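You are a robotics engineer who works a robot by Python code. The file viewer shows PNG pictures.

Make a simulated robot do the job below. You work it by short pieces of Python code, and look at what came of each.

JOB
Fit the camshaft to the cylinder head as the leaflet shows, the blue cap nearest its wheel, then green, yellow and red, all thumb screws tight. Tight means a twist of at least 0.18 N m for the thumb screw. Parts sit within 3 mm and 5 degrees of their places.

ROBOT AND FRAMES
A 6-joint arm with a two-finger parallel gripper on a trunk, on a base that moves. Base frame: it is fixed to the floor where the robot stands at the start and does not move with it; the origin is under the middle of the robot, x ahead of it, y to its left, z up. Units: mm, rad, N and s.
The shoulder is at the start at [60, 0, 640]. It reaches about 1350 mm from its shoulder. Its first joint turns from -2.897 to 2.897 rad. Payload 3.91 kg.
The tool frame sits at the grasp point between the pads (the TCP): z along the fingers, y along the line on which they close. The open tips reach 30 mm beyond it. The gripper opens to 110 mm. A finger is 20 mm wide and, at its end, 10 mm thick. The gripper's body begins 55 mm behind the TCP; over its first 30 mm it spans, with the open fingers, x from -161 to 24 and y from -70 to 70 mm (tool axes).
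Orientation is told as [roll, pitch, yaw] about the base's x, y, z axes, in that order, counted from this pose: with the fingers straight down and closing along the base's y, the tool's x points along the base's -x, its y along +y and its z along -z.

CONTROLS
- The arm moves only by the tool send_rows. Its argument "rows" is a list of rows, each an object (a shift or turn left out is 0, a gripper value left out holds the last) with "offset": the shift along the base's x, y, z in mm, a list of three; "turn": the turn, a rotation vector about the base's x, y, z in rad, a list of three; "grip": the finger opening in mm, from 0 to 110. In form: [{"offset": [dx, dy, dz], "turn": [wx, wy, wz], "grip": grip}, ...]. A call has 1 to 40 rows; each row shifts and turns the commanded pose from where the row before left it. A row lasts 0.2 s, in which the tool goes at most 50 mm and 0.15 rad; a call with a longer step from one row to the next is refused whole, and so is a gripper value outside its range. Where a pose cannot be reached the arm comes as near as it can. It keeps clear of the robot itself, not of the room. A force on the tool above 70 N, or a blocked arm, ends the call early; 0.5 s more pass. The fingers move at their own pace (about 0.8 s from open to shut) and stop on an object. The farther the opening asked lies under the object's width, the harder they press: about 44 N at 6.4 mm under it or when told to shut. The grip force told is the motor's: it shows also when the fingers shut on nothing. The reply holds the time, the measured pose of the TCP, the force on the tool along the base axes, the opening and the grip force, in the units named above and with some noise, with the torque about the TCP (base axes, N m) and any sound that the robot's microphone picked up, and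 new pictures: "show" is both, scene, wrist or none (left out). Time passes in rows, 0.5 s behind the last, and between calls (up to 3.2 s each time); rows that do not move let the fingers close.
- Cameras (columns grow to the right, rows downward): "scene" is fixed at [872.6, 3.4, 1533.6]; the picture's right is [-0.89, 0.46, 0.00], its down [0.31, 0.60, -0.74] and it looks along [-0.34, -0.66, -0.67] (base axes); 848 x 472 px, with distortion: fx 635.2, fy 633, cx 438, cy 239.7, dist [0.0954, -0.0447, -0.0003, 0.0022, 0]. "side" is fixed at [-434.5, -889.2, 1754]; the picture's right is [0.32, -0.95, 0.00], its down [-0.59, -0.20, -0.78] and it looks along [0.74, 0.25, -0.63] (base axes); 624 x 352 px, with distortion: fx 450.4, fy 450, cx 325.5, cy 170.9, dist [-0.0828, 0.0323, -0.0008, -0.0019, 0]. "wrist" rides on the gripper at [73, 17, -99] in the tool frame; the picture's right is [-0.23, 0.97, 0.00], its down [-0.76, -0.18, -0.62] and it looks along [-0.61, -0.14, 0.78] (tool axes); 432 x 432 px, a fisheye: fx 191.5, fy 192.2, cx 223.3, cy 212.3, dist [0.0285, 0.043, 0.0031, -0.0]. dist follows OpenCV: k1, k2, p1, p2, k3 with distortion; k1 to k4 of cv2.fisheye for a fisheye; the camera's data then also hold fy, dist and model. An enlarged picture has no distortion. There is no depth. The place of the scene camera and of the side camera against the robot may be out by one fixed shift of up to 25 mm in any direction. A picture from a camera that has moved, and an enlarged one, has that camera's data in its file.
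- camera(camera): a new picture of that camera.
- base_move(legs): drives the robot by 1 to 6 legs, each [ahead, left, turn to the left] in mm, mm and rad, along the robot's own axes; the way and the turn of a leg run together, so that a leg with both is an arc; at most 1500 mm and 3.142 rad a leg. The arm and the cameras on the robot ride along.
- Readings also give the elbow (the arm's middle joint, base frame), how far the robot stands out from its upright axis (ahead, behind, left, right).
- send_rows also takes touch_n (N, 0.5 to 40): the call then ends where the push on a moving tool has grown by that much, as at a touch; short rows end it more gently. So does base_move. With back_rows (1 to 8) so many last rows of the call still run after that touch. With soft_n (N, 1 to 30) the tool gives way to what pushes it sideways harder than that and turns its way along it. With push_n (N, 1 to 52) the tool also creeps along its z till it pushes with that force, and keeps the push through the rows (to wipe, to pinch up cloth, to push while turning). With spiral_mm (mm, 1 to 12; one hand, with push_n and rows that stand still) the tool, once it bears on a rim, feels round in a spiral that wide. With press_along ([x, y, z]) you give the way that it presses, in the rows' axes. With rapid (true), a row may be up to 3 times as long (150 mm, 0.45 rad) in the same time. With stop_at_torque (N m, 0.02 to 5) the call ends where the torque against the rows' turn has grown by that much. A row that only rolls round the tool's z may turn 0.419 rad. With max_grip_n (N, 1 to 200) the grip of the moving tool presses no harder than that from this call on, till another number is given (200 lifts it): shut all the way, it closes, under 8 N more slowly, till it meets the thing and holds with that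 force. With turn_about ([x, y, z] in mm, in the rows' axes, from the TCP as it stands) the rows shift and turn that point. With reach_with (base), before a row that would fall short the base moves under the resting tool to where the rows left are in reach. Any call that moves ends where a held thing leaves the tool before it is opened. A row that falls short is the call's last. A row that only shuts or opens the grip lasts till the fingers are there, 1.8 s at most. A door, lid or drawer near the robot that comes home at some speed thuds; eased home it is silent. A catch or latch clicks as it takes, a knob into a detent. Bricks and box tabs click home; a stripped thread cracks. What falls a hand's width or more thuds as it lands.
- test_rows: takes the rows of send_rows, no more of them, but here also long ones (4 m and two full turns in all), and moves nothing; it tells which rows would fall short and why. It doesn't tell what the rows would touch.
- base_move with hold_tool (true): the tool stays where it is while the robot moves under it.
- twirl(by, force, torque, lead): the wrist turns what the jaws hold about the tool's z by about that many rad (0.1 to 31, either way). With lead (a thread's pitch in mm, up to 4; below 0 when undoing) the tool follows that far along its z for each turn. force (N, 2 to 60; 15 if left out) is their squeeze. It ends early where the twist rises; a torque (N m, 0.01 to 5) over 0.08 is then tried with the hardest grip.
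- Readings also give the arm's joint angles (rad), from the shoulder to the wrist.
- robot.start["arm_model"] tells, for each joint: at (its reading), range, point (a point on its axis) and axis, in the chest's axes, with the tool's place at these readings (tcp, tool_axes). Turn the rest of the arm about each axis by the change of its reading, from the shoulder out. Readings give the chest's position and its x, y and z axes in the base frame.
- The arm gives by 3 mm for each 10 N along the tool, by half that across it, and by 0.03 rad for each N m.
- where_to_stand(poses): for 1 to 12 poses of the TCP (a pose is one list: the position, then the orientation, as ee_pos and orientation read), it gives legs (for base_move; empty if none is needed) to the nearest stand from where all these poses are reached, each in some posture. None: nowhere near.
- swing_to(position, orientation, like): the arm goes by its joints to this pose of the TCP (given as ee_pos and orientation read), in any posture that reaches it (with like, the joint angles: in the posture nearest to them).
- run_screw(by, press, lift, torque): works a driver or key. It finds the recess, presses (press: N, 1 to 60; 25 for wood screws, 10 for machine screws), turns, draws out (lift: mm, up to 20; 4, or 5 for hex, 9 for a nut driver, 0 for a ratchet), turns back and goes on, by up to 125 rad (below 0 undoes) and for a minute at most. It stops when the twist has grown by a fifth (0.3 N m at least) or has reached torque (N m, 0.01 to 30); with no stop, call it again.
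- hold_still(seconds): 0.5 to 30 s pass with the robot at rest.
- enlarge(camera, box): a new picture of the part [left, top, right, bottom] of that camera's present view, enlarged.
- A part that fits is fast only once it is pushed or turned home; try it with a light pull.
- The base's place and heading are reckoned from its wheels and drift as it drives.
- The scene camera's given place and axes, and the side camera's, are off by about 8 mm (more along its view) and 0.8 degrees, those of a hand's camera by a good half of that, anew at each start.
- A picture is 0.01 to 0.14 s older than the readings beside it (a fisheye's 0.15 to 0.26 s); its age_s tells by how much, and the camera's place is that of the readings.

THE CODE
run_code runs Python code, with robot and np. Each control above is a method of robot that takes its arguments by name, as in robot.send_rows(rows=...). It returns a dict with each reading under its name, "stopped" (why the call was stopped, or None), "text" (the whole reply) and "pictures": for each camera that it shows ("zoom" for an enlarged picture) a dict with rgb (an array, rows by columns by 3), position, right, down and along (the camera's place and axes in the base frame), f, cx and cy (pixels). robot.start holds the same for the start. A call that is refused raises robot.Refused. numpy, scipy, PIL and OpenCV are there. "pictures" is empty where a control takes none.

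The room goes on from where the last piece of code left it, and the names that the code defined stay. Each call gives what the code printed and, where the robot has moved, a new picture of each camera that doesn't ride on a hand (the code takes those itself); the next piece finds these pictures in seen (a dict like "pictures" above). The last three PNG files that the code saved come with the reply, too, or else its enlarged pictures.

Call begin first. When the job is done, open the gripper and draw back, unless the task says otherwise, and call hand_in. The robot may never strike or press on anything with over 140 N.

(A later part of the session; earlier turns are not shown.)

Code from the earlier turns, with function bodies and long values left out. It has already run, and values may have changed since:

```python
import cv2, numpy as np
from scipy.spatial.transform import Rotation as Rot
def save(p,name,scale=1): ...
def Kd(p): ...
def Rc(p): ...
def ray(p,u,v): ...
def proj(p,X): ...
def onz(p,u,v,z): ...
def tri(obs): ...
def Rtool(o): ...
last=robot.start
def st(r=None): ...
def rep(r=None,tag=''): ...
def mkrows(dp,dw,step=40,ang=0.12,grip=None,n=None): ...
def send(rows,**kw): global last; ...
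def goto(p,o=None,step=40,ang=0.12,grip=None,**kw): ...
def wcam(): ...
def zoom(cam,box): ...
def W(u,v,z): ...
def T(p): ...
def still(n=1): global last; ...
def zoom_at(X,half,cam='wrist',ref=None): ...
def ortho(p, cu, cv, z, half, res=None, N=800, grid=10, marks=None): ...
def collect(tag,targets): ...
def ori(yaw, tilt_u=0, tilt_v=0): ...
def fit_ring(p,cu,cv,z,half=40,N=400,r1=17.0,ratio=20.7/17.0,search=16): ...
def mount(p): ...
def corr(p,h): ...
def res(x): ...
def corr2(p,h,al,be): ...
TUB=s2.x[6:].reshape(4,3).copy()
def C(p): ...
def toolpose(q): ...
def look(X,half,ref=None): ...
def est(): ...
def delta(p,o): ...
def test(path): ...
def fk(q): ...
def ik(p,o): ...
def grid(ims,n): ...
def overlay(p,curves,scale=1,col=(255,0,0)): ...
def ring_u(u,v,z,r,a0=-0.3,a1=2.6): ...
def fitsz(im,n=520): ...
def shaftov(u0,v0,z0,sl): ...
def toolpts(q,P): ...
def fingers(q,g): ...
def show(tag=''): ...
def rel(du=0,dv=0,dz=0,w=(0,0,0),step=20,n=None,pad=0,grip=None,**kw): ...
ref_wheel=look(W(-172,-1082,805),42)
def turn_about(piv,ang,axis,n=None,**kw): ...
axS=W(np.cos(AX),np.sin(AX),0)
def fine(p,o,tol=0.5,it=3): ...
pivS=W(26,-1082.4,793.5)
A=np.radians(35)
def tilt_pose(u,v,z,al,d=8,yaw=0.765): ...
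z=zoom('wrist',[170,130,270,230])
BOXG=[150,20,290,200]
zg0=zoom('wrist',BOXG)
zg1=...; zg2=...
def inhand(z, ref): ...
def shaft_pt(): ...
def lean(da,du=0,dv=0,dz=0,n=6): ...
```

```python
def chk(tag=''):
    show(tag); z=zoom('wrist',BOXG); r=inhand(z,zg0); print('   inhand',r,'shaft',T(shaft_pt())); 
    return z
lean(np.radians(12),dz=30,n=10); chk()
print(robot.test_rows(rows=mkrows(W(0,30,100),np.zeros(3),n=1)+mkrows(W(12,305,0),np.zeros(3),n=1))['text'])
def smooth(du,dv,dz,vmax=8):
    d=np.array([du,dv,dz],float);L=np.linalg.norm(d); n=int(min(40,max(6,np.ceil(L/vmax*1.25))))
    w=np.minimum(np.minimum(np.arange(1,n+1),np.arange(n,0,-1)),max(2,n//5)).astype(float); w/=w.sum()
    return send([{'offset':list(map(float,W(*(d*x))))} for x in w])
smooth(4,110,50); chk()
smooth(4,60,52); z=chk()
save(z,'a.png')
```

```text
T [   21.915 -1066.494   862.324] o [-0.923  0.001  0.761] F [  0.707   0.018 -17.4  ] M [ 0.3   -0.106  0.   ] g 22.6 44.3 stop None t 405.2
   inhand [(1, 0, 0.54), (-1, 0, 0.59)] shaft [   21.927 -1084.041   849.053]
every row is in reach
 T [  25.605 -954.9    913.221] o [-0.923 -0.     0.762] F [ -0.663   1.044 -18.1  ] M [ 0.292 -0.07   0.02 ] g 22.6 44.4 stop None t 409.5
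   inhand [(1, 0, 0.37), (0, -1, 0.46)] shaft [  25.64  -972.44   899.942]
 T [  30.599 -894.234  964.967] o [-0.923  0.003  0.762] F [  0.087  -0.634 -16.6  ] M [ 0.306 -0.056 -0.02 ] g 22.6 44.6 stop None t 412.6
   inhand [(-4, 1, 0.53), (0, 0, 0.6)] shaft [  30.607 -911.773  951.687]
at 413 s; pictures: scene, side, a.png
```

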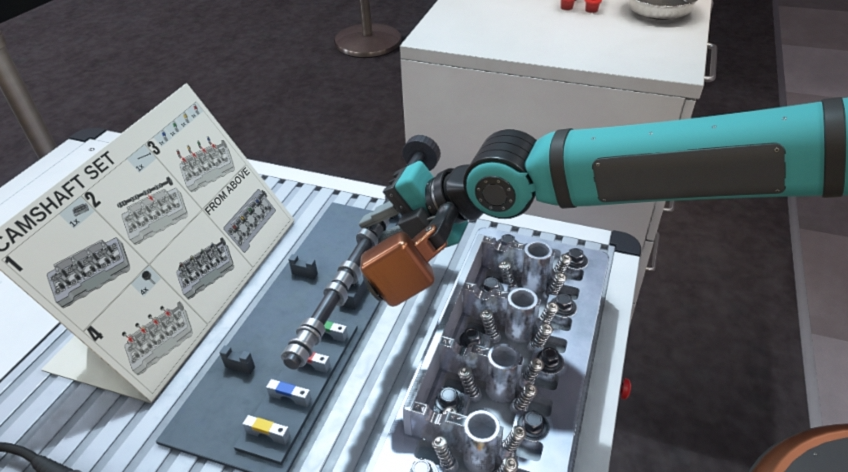

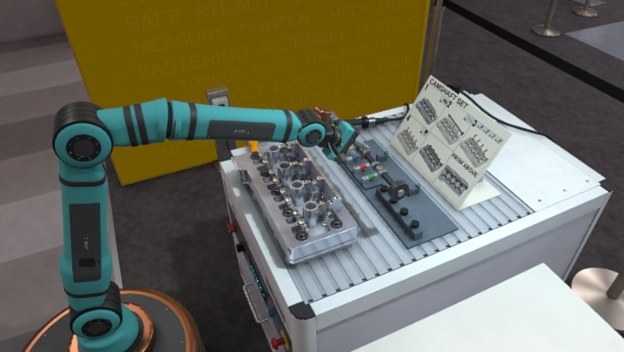

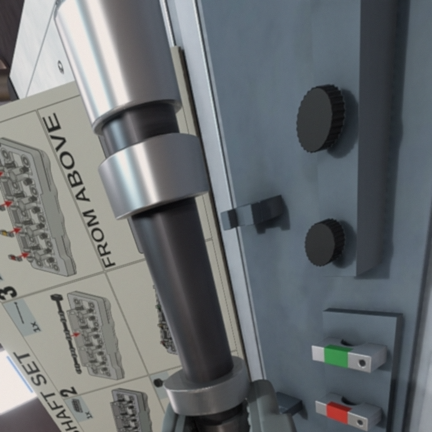

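```python
s=T(shaft_pt()); smooth(34.1-s[0],-748.2-s[1],0); chk()
s=T(shaft_pt()); lean(-np.radians(17),du=34.1-s[0],dv=-748.2-s[1],dz=922-s[2],n=14); z=chk()
save(z,'a.png',1.5)
zz=robot.enlarge(camera='scene',box=[385,350,505,450])['pictures']['zoom'];save(zz,'b.png')
zz=robot.enlarge(camera='side',box=[300,170,390,250])['pictures']['zoom'];save(zz,'c.png')
```

```text
T [  34.441 -730.922  965.23 ] o [-0.924  0.004  0.763] F [  0.199   0.5   -17.5  ] M [ 0.291 -0.042  0.03 ] g 22.6 44.0 stop None t 418.6
   inhand [(1, 0, 0.57), (0, -1, 0.52)] shaft [  34.439 -748.483  951.979]
 T [  34.739 -735.61   940.148] o [-0.632  0.006  0.77 ] F [  0.235  -0.914 -17.2  ] M [ 0.242 -0.079  0.01 ] g 22.6 43.6 stop None t 421.9
   inhand [(1, 0, 0.51), (1, -1, 0.49)] shaft [  34.765 -748.599  922.391]
at 422 s; pictures: scene, side, a.png, b.png, c.png
```

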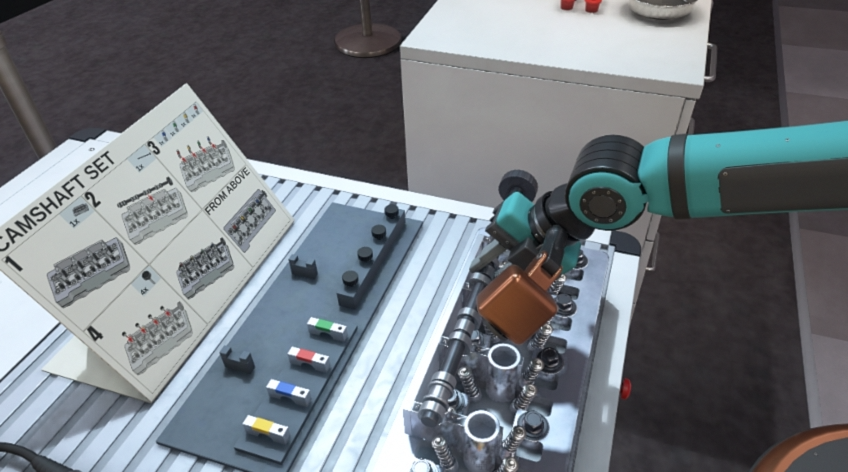

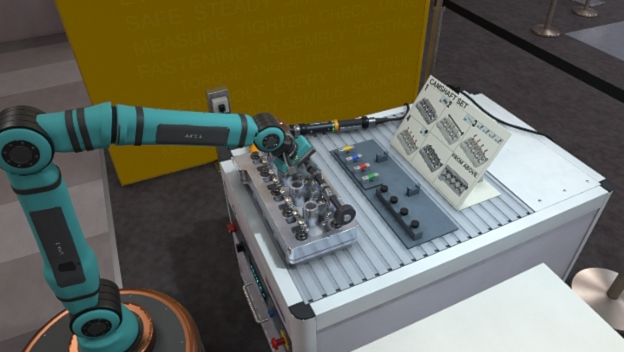

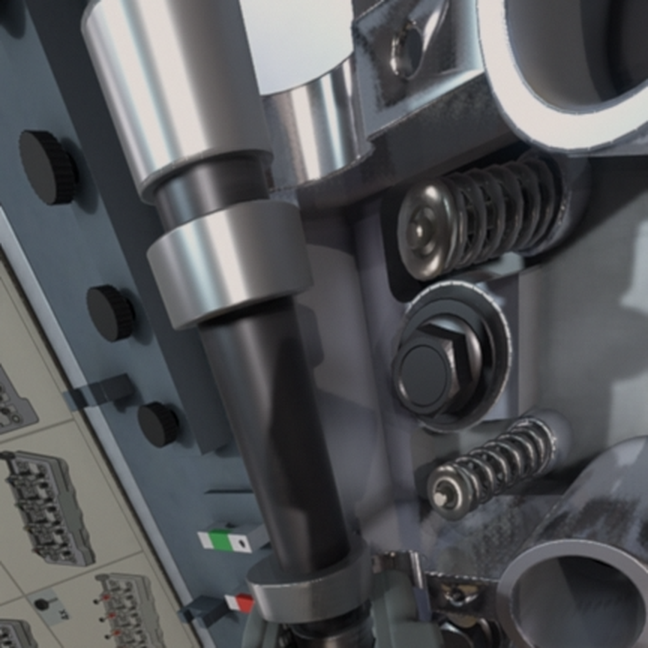

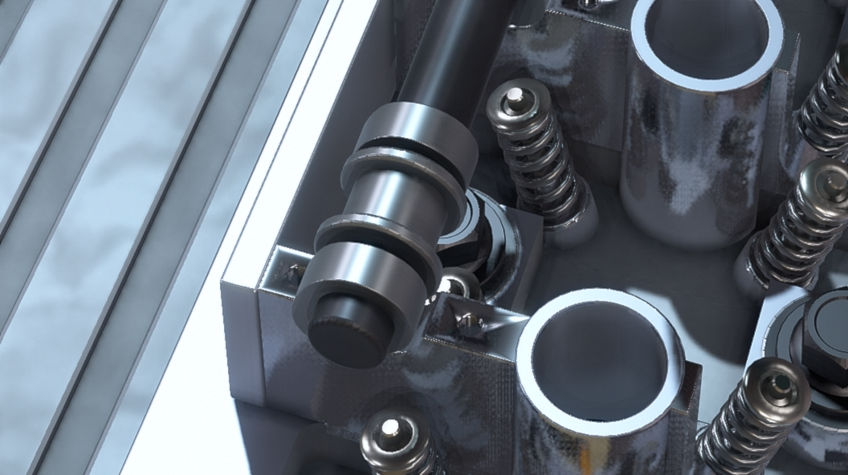

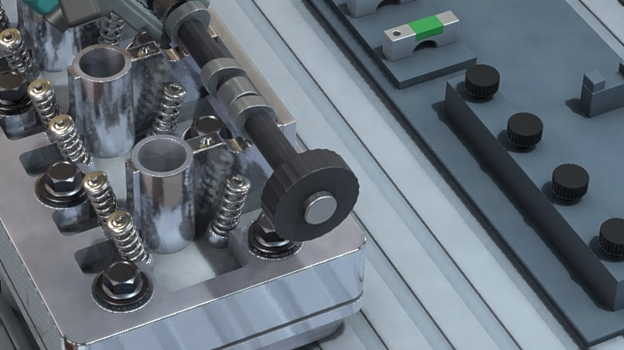

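```python
HS=0.0054
def bear(i):
    t=np.array([-63.05+102.1*i,-694.65+HS*102.1*i]); return t+54.1*np.array([HS,-1])
ZB=891.6
def ring_z(u,v,z,r): return np.array([W(u+r*np.cos(a),v+r*np.sin(a),z) for a in np.linspace(0,2*np.pi,50)])
def bear_curves(i):
    u,v=bear(i)
    cs=[ring_u(u+s*6.5,v,ZB,12.3,np.pi,2*np.pi) for s in(-1,1)]
    cs+=[ring_z(u-HS*22*s,v+22*s,ZB,2.7) for s in(-1,1)]
    cs+=[ring_z(u-HS*54.1,v+54.1,TUB[0,2],r) for r in(16.6,20.2)]
    cs+=[np.array([W(u+s*6.5,v+12.3,ZB),W(u+s*6.5,v+33,ZB)]) for s in(-1,1)]
    return cs
z=C(zoom('wrist',[150,20,290,160]))
s=T(shaft_pt());pe,oe=est();ax=-Rtool(oe)[:,0]; j0=T(shaft_pt()+ax*(5.3-102.1)); print(j0,bear(0),T(shaft_pt()+ax*(5.3+204.2)),bear(3))
cs=bear_curves(0)+[ring_u(j0[0]+k,j0[1],j0[2],11.7,-0.8,2.2) for k in(-8.8,8.8)]+[ring_u(j0[0]+k,j0[1],j0[2],13.8,-0.8,2.2) for k in(14.8,26)]
save(overlay(z,cs,2.4),'a.png')
```

```text
[ -62.029 -749.528  922.934] [ -62.758 -748.75 ] [ 244.252 -746.587  921.217] [ 243.542 -747.096]
at 422 s; pictures: a.png
```

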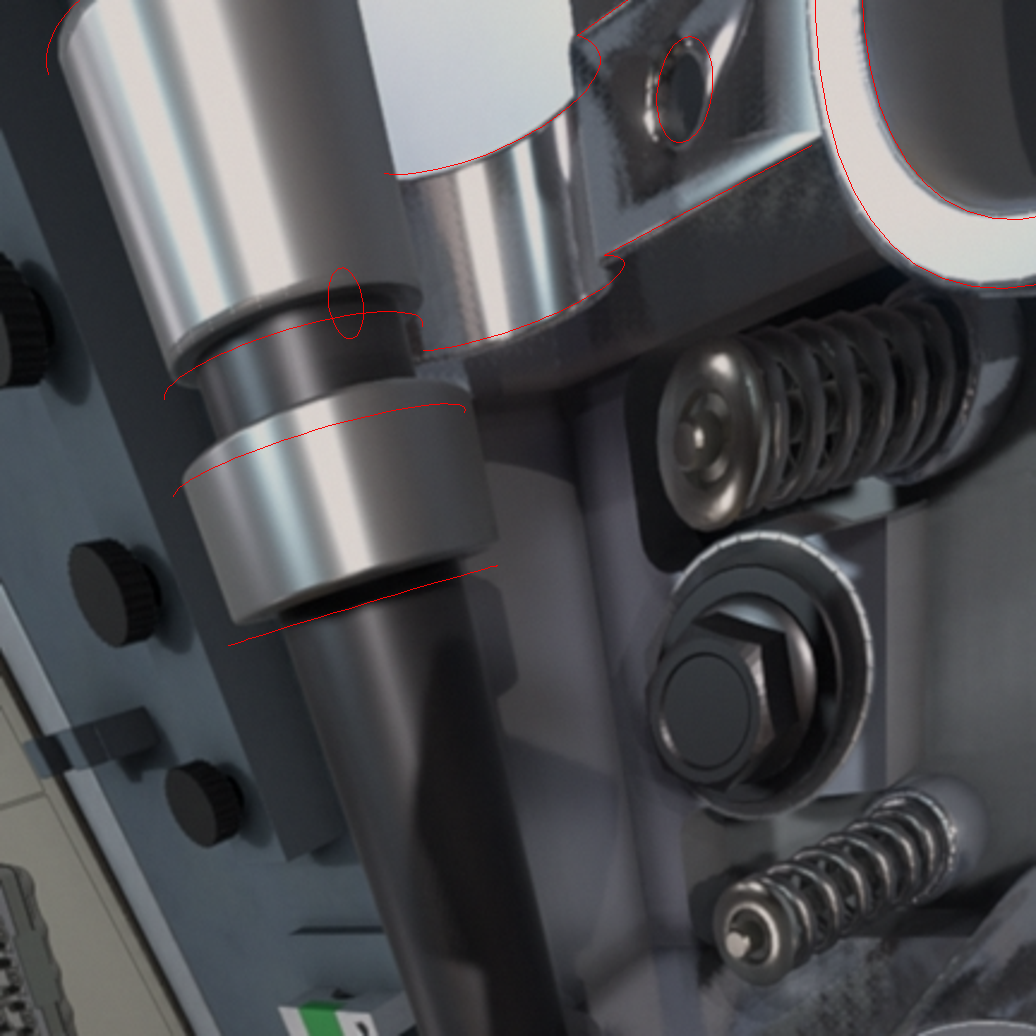

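```python
def place_step(al,h,n=6,u=35.6):
    pe,oe=est(); piv=shaft_pt(); s=T(piv)
    dw=(Rot.from_euler('xyz',ori(0.7654,-al))*Rot.from_euler('xyz',oe).inv()).as_rotvec()
    d=W(u-s[0],-748.2-s[1],ZB+h-s[2])
    send([{'turn':list(map(float,dw/n)),'offset':list(map(float,d/n))} for _ in range(n)],turn_about=list(map(float,piv-pe)),touch_n=5)
    return chk()
zs=[place_step(np.radians(26),21.5)]
zs.append(place_step(np.radians(14),16.5))
save(grid([z['rgb'] for z in zs],2),'a.png',1.5)
zz=robot.enlarge(camera='scene',box=[385,350,505,450])['pictures']['zoom'];save(zz,'b.png')
```

```text
T [  35.892 -738.603  933.083] o [-0.454  0.003  0.762] F [  0.435  -0.413 -18.2  ] M [ 0.157 -0.067  0.01 ] g 22.6 44.5 stop None t 423.6
   inhand [(2, -1, 0.58), (0, -1, 0.75)] shaft [  35.848 -748.246  913.308]
 T [  35.951 -743.636  929.56 ] o [-0.241 -0.003  0.763] F [  0.718  -0.406 -17.5  ] M [ 0.129 -0.082  0.   ] g 22.6 43.9 stop None t 425.5
   inhand [(1, 0, 0.39), (1, -2, 0.57)] shaft [  36.03  -748.886  908.196]
at 425 s; pictures: scene, side, a.png, b.png
```

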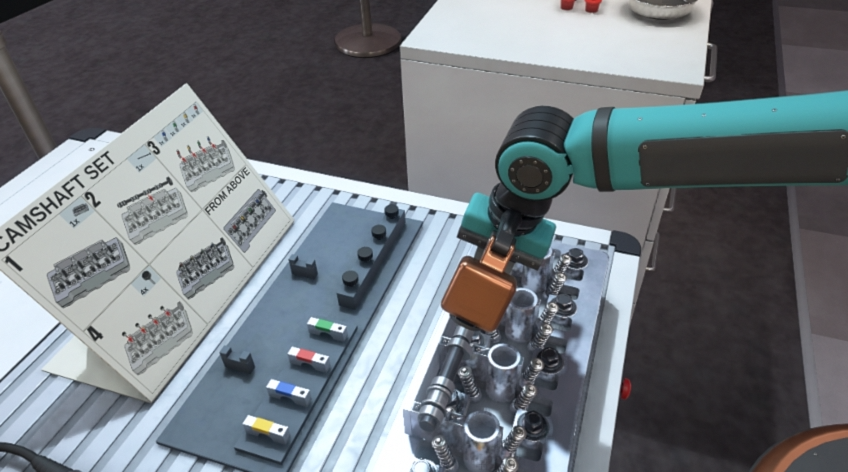

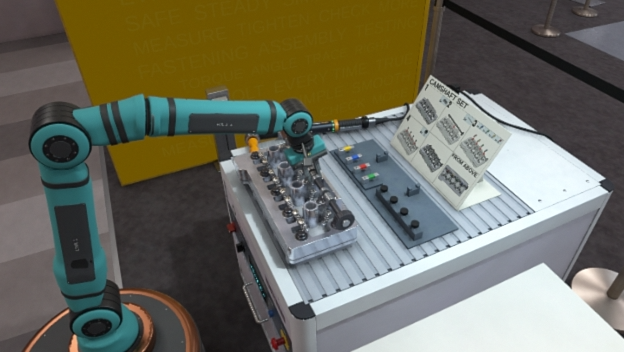

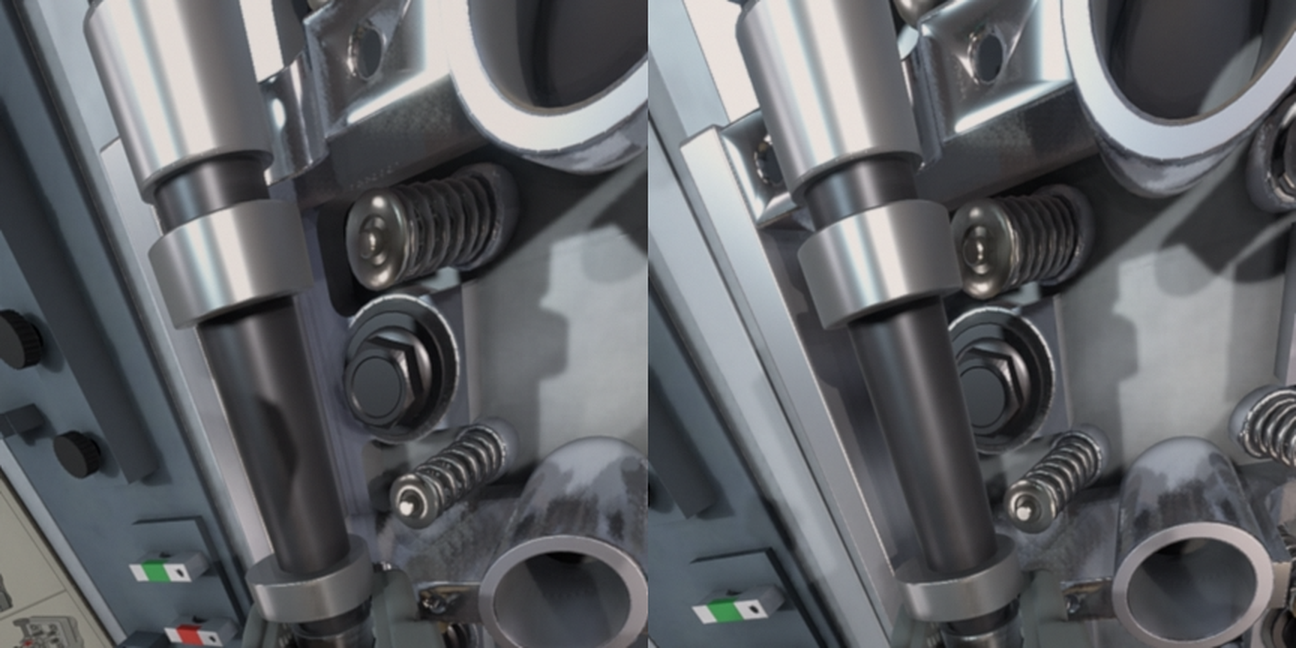

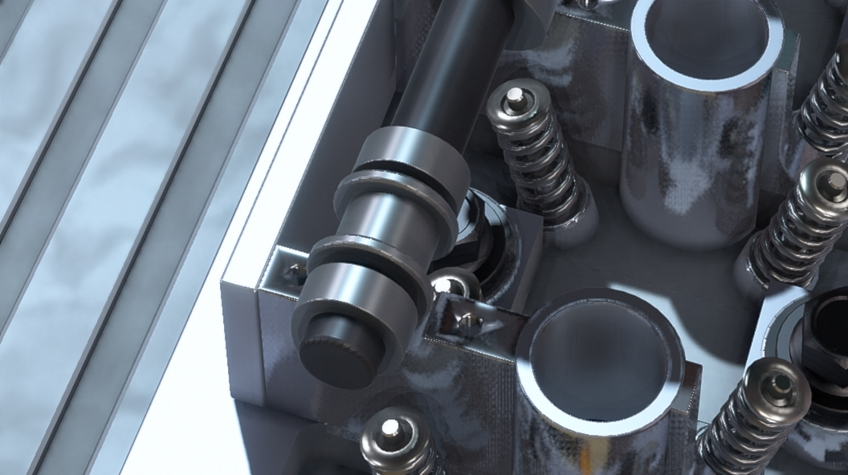

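```python
zs=[place_step(np.radians(0),11.5)]
rel(0,0,-5,n=8,touch_n=3); zs.append(chk('down'))
save(grid([z['rgb'] for z in zs],2),'a.png',1.5)
zz=robot.enlarge(camera='scene',box=[385,350,505,450])['pictures']['zoom'];save(zz,'b.png')
```

```text
T [  34.854 -748.783  926.628] o [-0.001  0.005  0.77 ] F [  0.348   0.221 -17.8  ] M [ 0.002 -0.085  0.   ] g 22.6 44.0 stop None t 427.5
   inhand [(5, 0, 0.3), (1, -4, 0.44)] shaft [  34.751 -748.81   904.629]
down T [  34.888 -748.28   923.011] o [-0.001  0.006  0.77 ] F [  0.283   0.007 -15.7  ] M [0.011 0.142 0.02 ] g 22.6 43.9 stop stopped in row 6: the force on the tool changed by as much as was asked; the commanded pose now lies on the row's line, as far along as the tool got t 429.3
   inhand [(7, 4, 0.28), (1, -6, 0.4)] shaft [  34.758 -748.312  901.012]
at 429 s; pictures: scene, side, a.png, b.png
```

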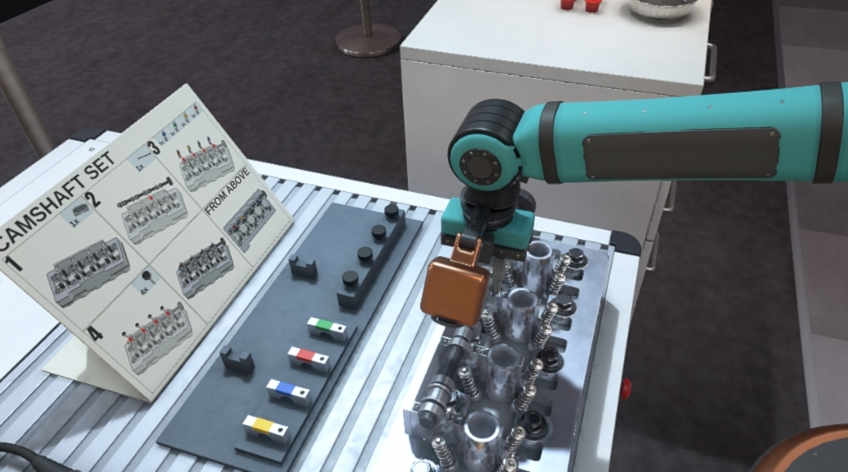

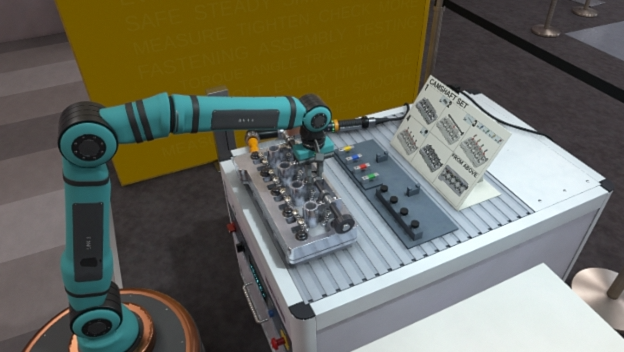

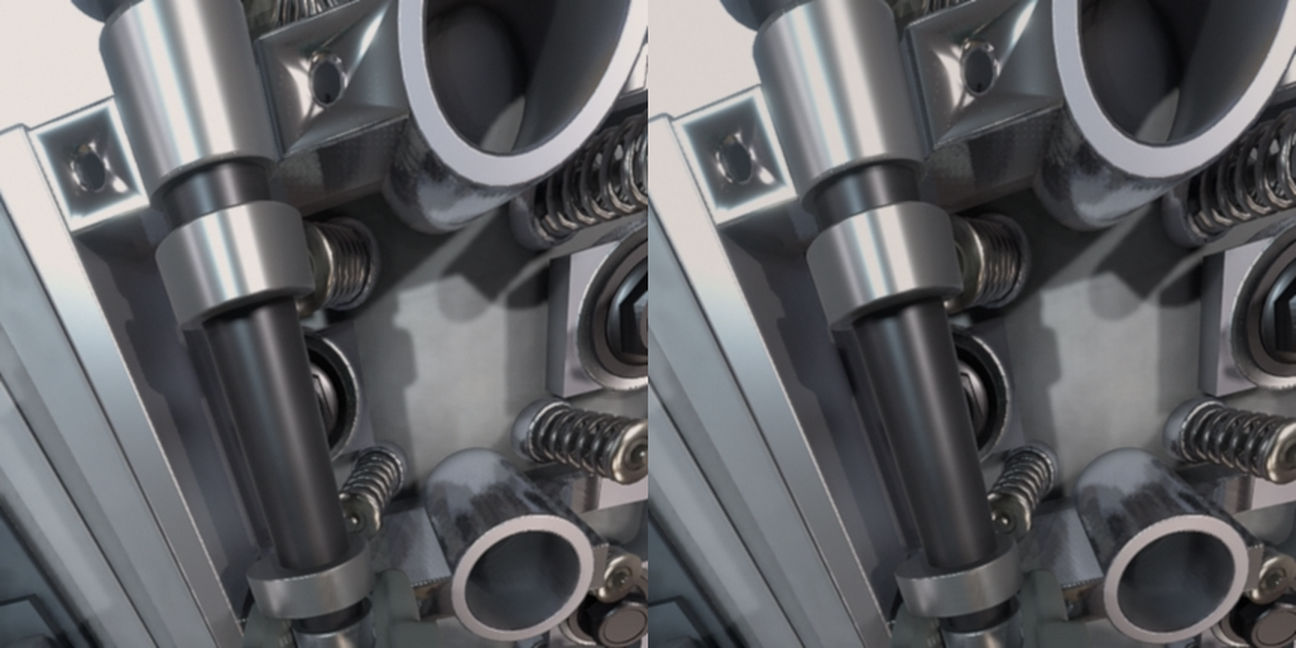

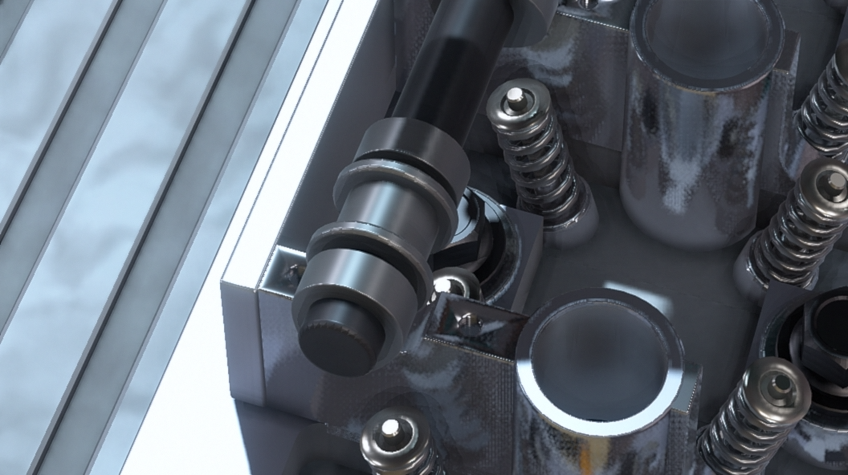

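```python
for i in range(4):
    rel(0,0,-0.9); still(1); p,o=show('down')
    if last['wrist_force'][2]>-12.5: break
z=C(zoom('wrist',[140,10,280,150]))
u0,v0=bear(0)
cs=bear_curves(0)+[ring_u(u0+k,v0,ZB,11.7,0,np.pi) for k in(-8.8,8.8)]+[ring_u(u0+k,v0,ZB+1.5,13.8,0,np.pi) for k in(14.8,26)]
save(overlay(z,cs,2.4),'a.png')
```

```text
down T [  34.676 -748.045  922.927] o [-0.001  0.007  0.77 ] F [  0.265   0.714 -17.3  ] M [-0.022  0.021  0.   ] g 22.6 43.5 stop None t 430.1
down T [  34.072 -748.065  922.944] o [-0.     0.008  0.771] F [ -1.711   0.522 -14.8  ] M [-0.02  -0.036 -0.02 ] g 22.6 44.0 stop None t 430.9
down T [  34.095 -747.82   922.96 ] o [-0.     0.007  0.772] F [ 3.436 -1.61  -9.9  ] M [ 0.007 -0.007  0.04 ] g 22.6 43.7 stop None t 431.9
at 432 s; pictures: scene, side, a.png
```

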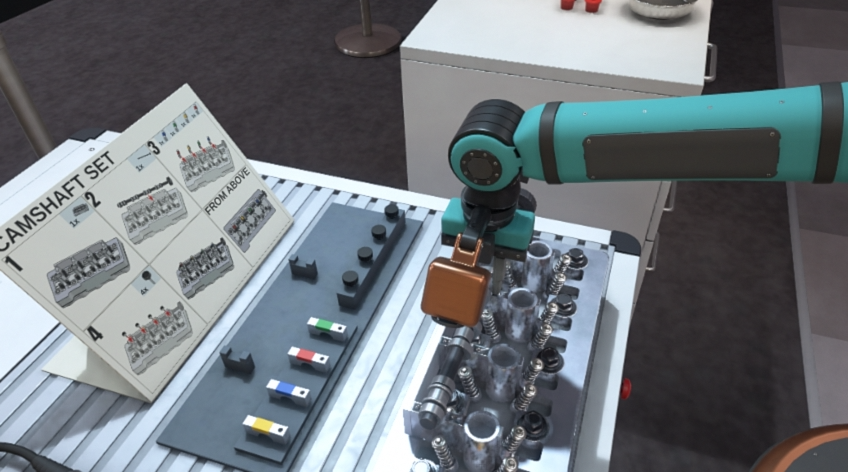

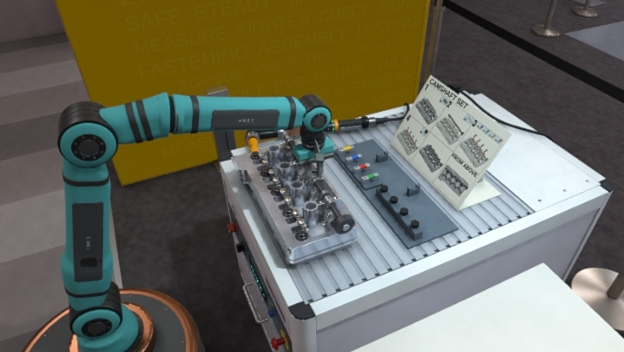

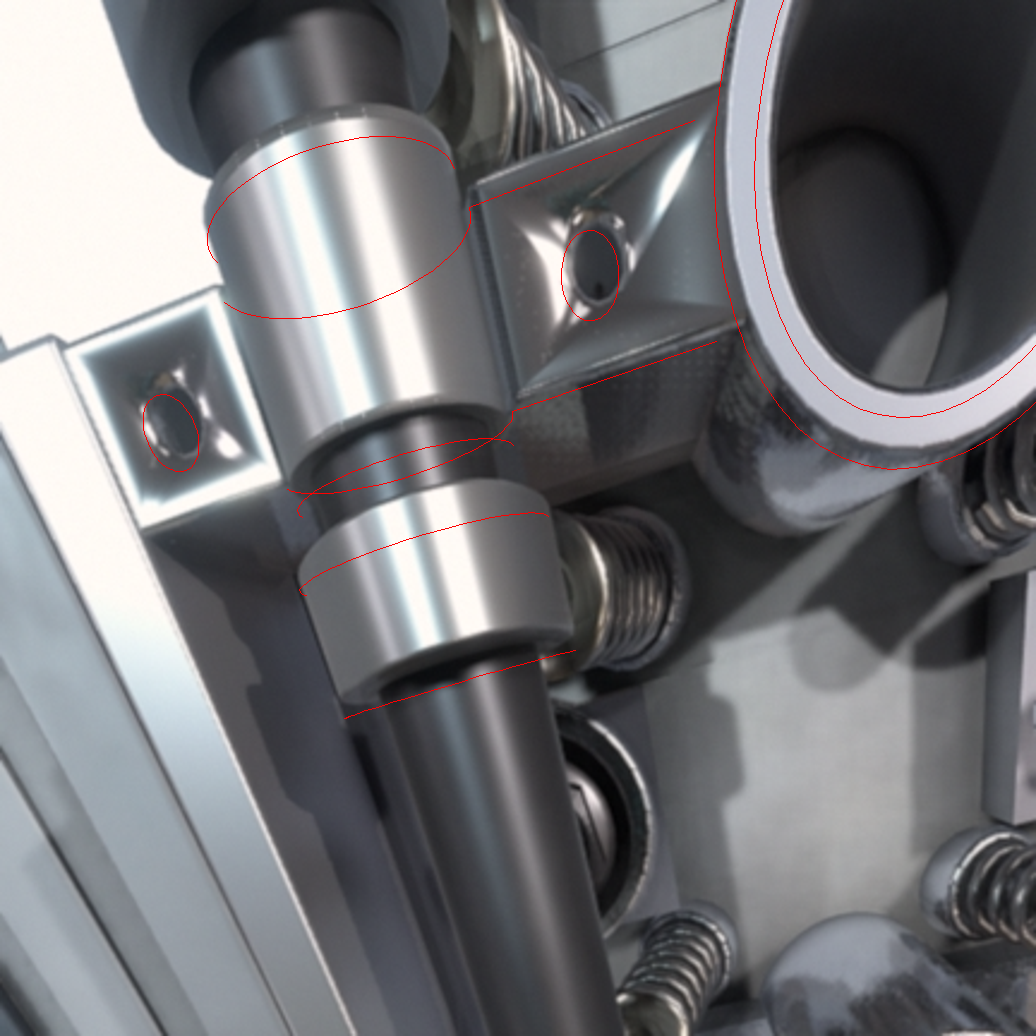

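```python
ims=[]
for f in [34,30,27,25,23,21,19,17,15,12]:
    r=send([{'grip':0},{},{},{}],max_grip_n=f); 
    print(f,T(last['wrist_force']),T(last['moment']),last['grip_width'],last['grasp_force'],last['stopped'],[l for l in last['text'].split('\n') if 'sound' in l or 'hear' in l])
    ims.append(cv2.resize(robot.enlarge(camera='scene',box=[395,370,475,440])['pictures']['zoom']['rgb'],None,fx=.5,fy=.5,interpolation=cv2.INTER_AREA))
    if last['wrist_force'][2]>0: break
save(grid(ims,3),'a.png')
```

```text
34 [ 3.041 -2.752 -9.1  ] [ 0.054  0.1   -0.04 ] 22.6 43.9 None []
30 [-1.642  0.595 -9.1  ] [-0.05  0.02 -0.03] 22.7 26.9 None []
27 [-3.157  1.759 -9.9  ] [-0.037  0.049 -0.03 ] 22.7 26.5 None []
25 [-3.059  0.7   -9.3  ] [-0.043  0.027 -0.02 ] 22.7 27.0 None []
23 [ -2.911   0.421 -10.   ] [-0.043  0.027 -0.03 ] 22.7 22.6 None []
21 [-2.429  0.929 -9.7  ] [-0.05  0.02  0.02] 22.7 22.4 None []
19 [ -3.07    1.124 -10.1  ] [-0.058  0.055  0.   ] 22.7 22.0 None []
17 [ 1.008  2.077 -8.1  ] [ 0.099  0.017 -0.03 ] 22.7 17.4 None []
15 [ 2.882  0.71  -9.2  ] [ 0.056  0.016 -0.04 ] 22.7 17.5 None []
12 [ 1.534  0.888 -8.8  ] [ 0.057 -0.027 -0.04 ] 22.7 13.6 None []
at 441 s; pictures: scene, side, a.png
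```

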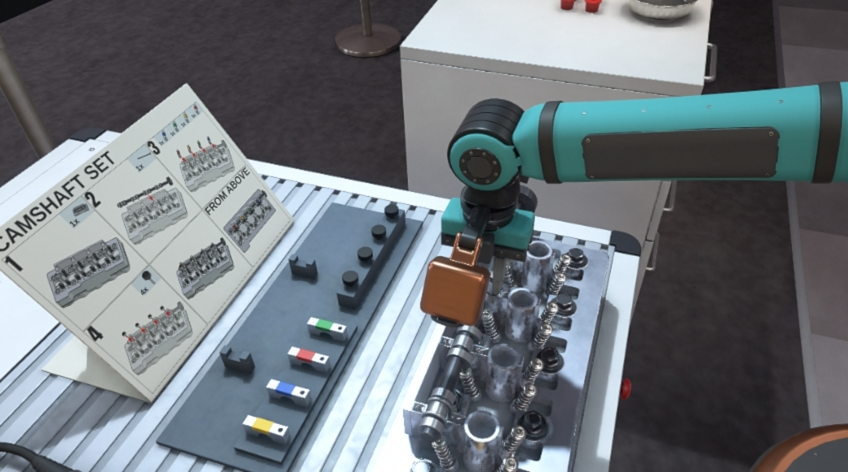

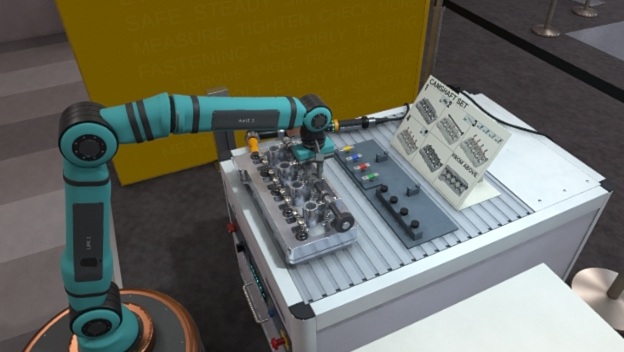

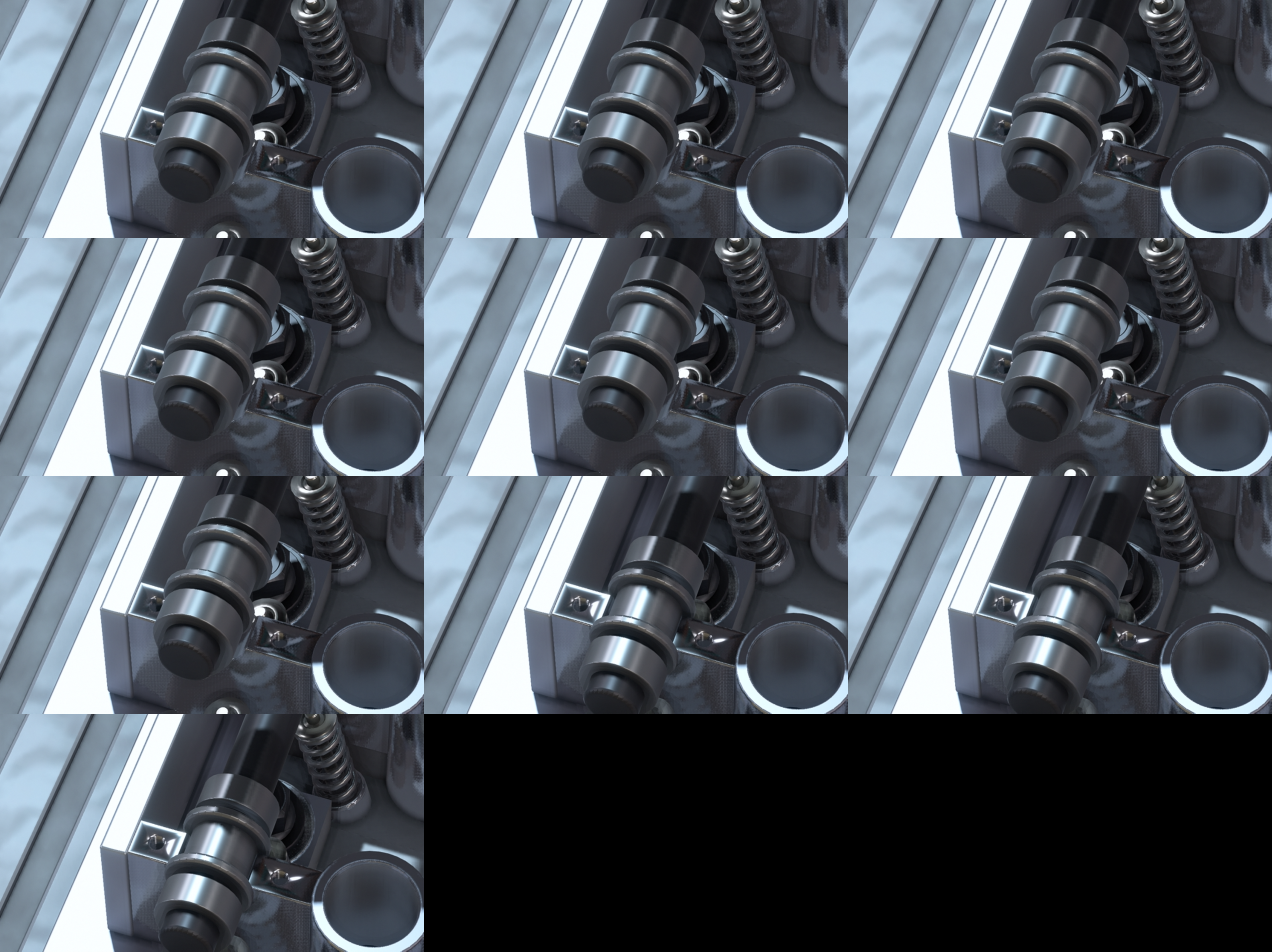

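```python
send([{'grip':30}],max_grip_n=200); show('open')
rel(0,0,50,step=10); show()
jv=[]
for i in range(4):
    u,v=bear(i)
    goto(W(u+69,v-17,965),[0,0,0.7654]); still()
    jv.append(look(W(u,v,ZB),42))
ims=[]
for i in range(4):
    u,v=bear(i); ims.append(ortho(jv[i],u,v,892.5,36,N=600,grid=5,marks=[(u,v),(u,v+22,2.7),(u,v-22,2.7)]))
save(grid(ims,2),'a.png')
goto(W(-50,-755,965),[0,0,0.7654]); still()
wh3=look(W(-160,-749,905),42)
save(grid([ortho(ref_wheel,-172,-1082.7,823.5,30,N=600,grid=5),ortho(wh3,-160.5,-749.3,922.5,30,N=600,grid=5)],2),'b.png')
print(T(wh3['position']))
```

```text
open T [  34.96  -747.512  923.319] o [0.002 0.001 0.767] F [-0.138 -0.145 -0.1  ] M [ 0.022 -0.049  0.   ] g 30.3 0.3 stop None t 442.5
 T [  34.667 -748.961  970.769] o [0.002 0.001 0.768] F [0.566 0.014 0.6  ] M [ 0.007 -0.007  0.   ] g 30.3 0.1 stop None t 444.1
[-119.295 -736.585 1055.59 ]
at 454 s; pictures: scene, side, a.png, b.png
```

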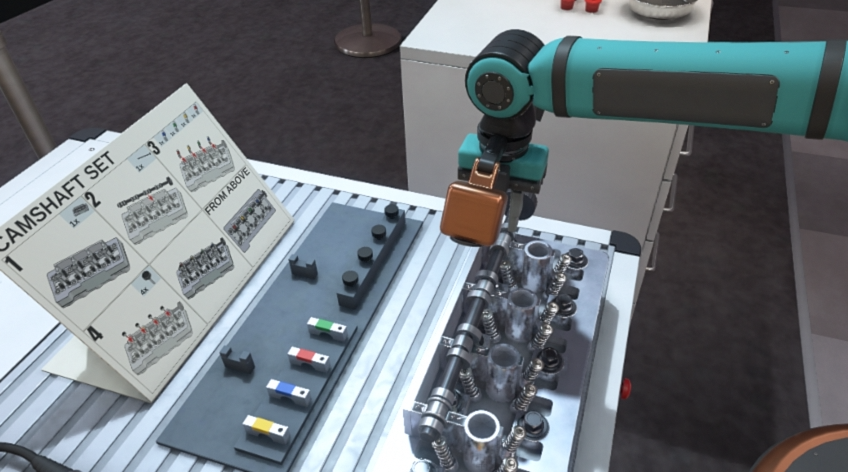

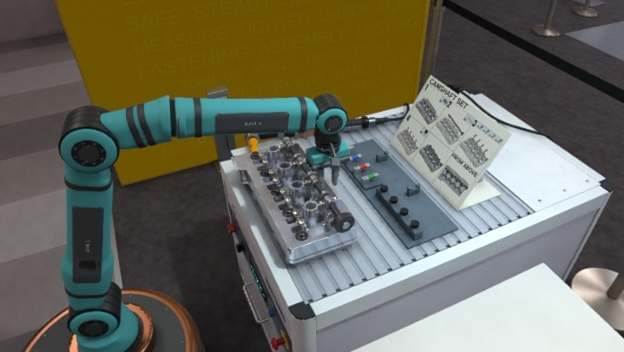

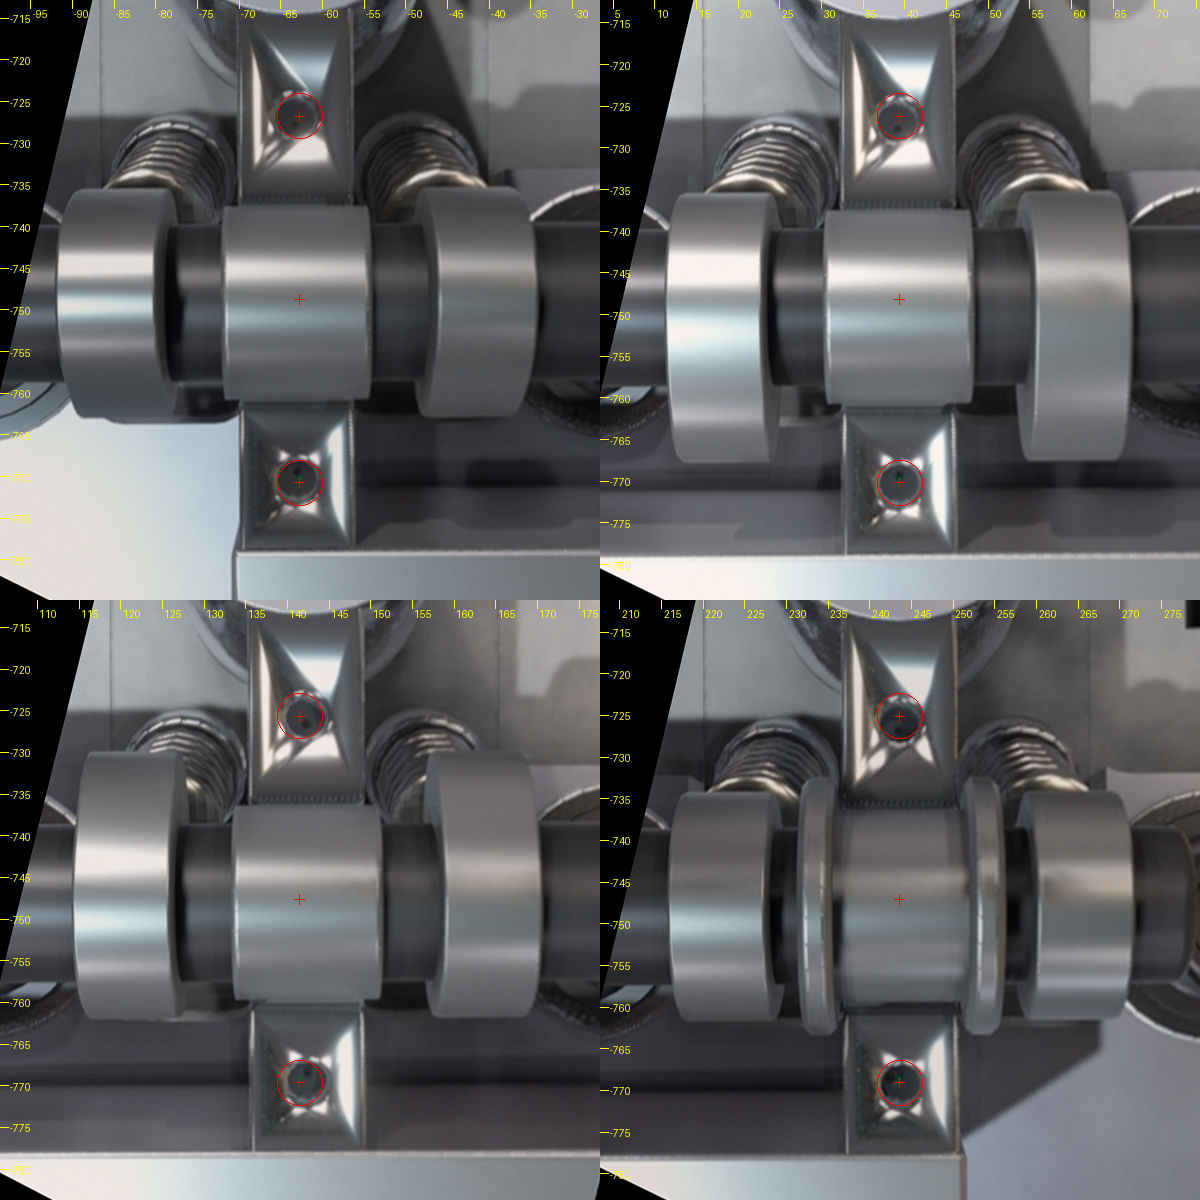

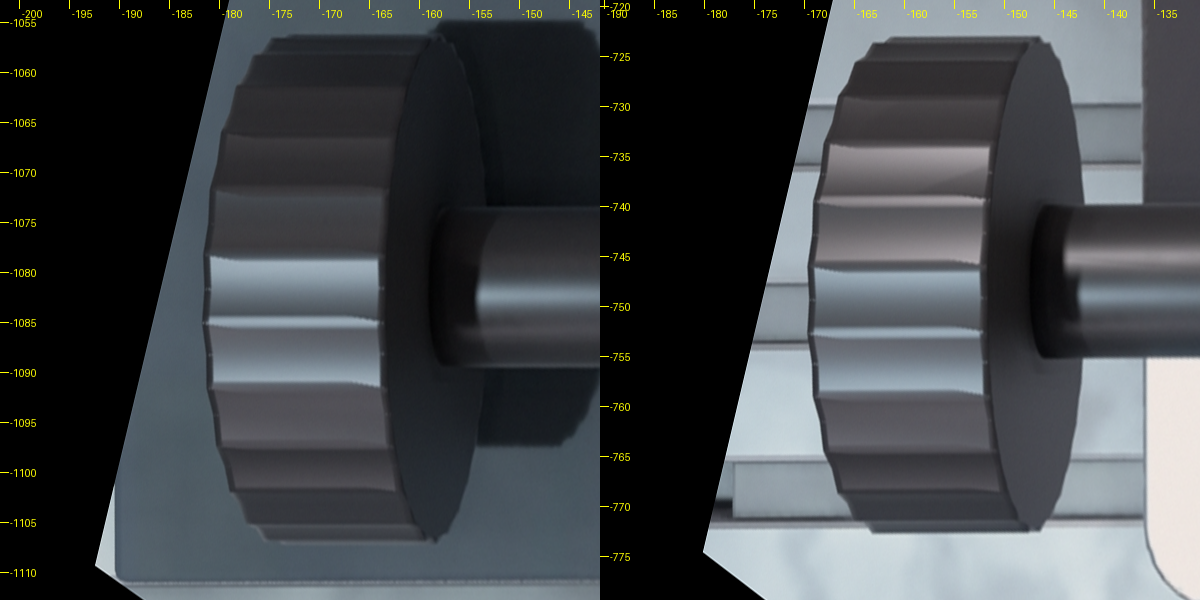

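```python
O2=[0,0,0.7654]
goto(W(30,-900,970),O2,grip=80)
cv_=[]
capu=[88,147.5,207.5,267.5]
for i in range(4):
    goto(W(capu[i]+55,-998,860),O2); still()
    d={}
    for j in range(4):
        if -25<capu[j]-(capu[i]-14)<140: d[j]=look(W(capu[j],-982,785),38)
    cv_.append(d)
ims=[ortho(cv_[i][j],capu[j],-982,786,36,N=500,grid=5) for i in range(4) for j in cv_[i]]
save(grid(ims,3),'a.png')
print([(i,j) for i in range(4) for j in cv_[i]],[T(list(d.values())[0]['position']) for d in cv_])
```

```text
[(0, 0), (0, 1), (0, 2), (1, 1), (1, 2), (1, 3), (2, 2), (2, 3), (3, 3)] [array([  73.946, -983.15 ,  949.   ]), array([ 131.782, -979.253,  948.836]), array([ 193.057, -979.322,  948.209]), array([ 252.352, -981.776,  949.006])]
at 463 s; pictures: scene, side, a.png
```

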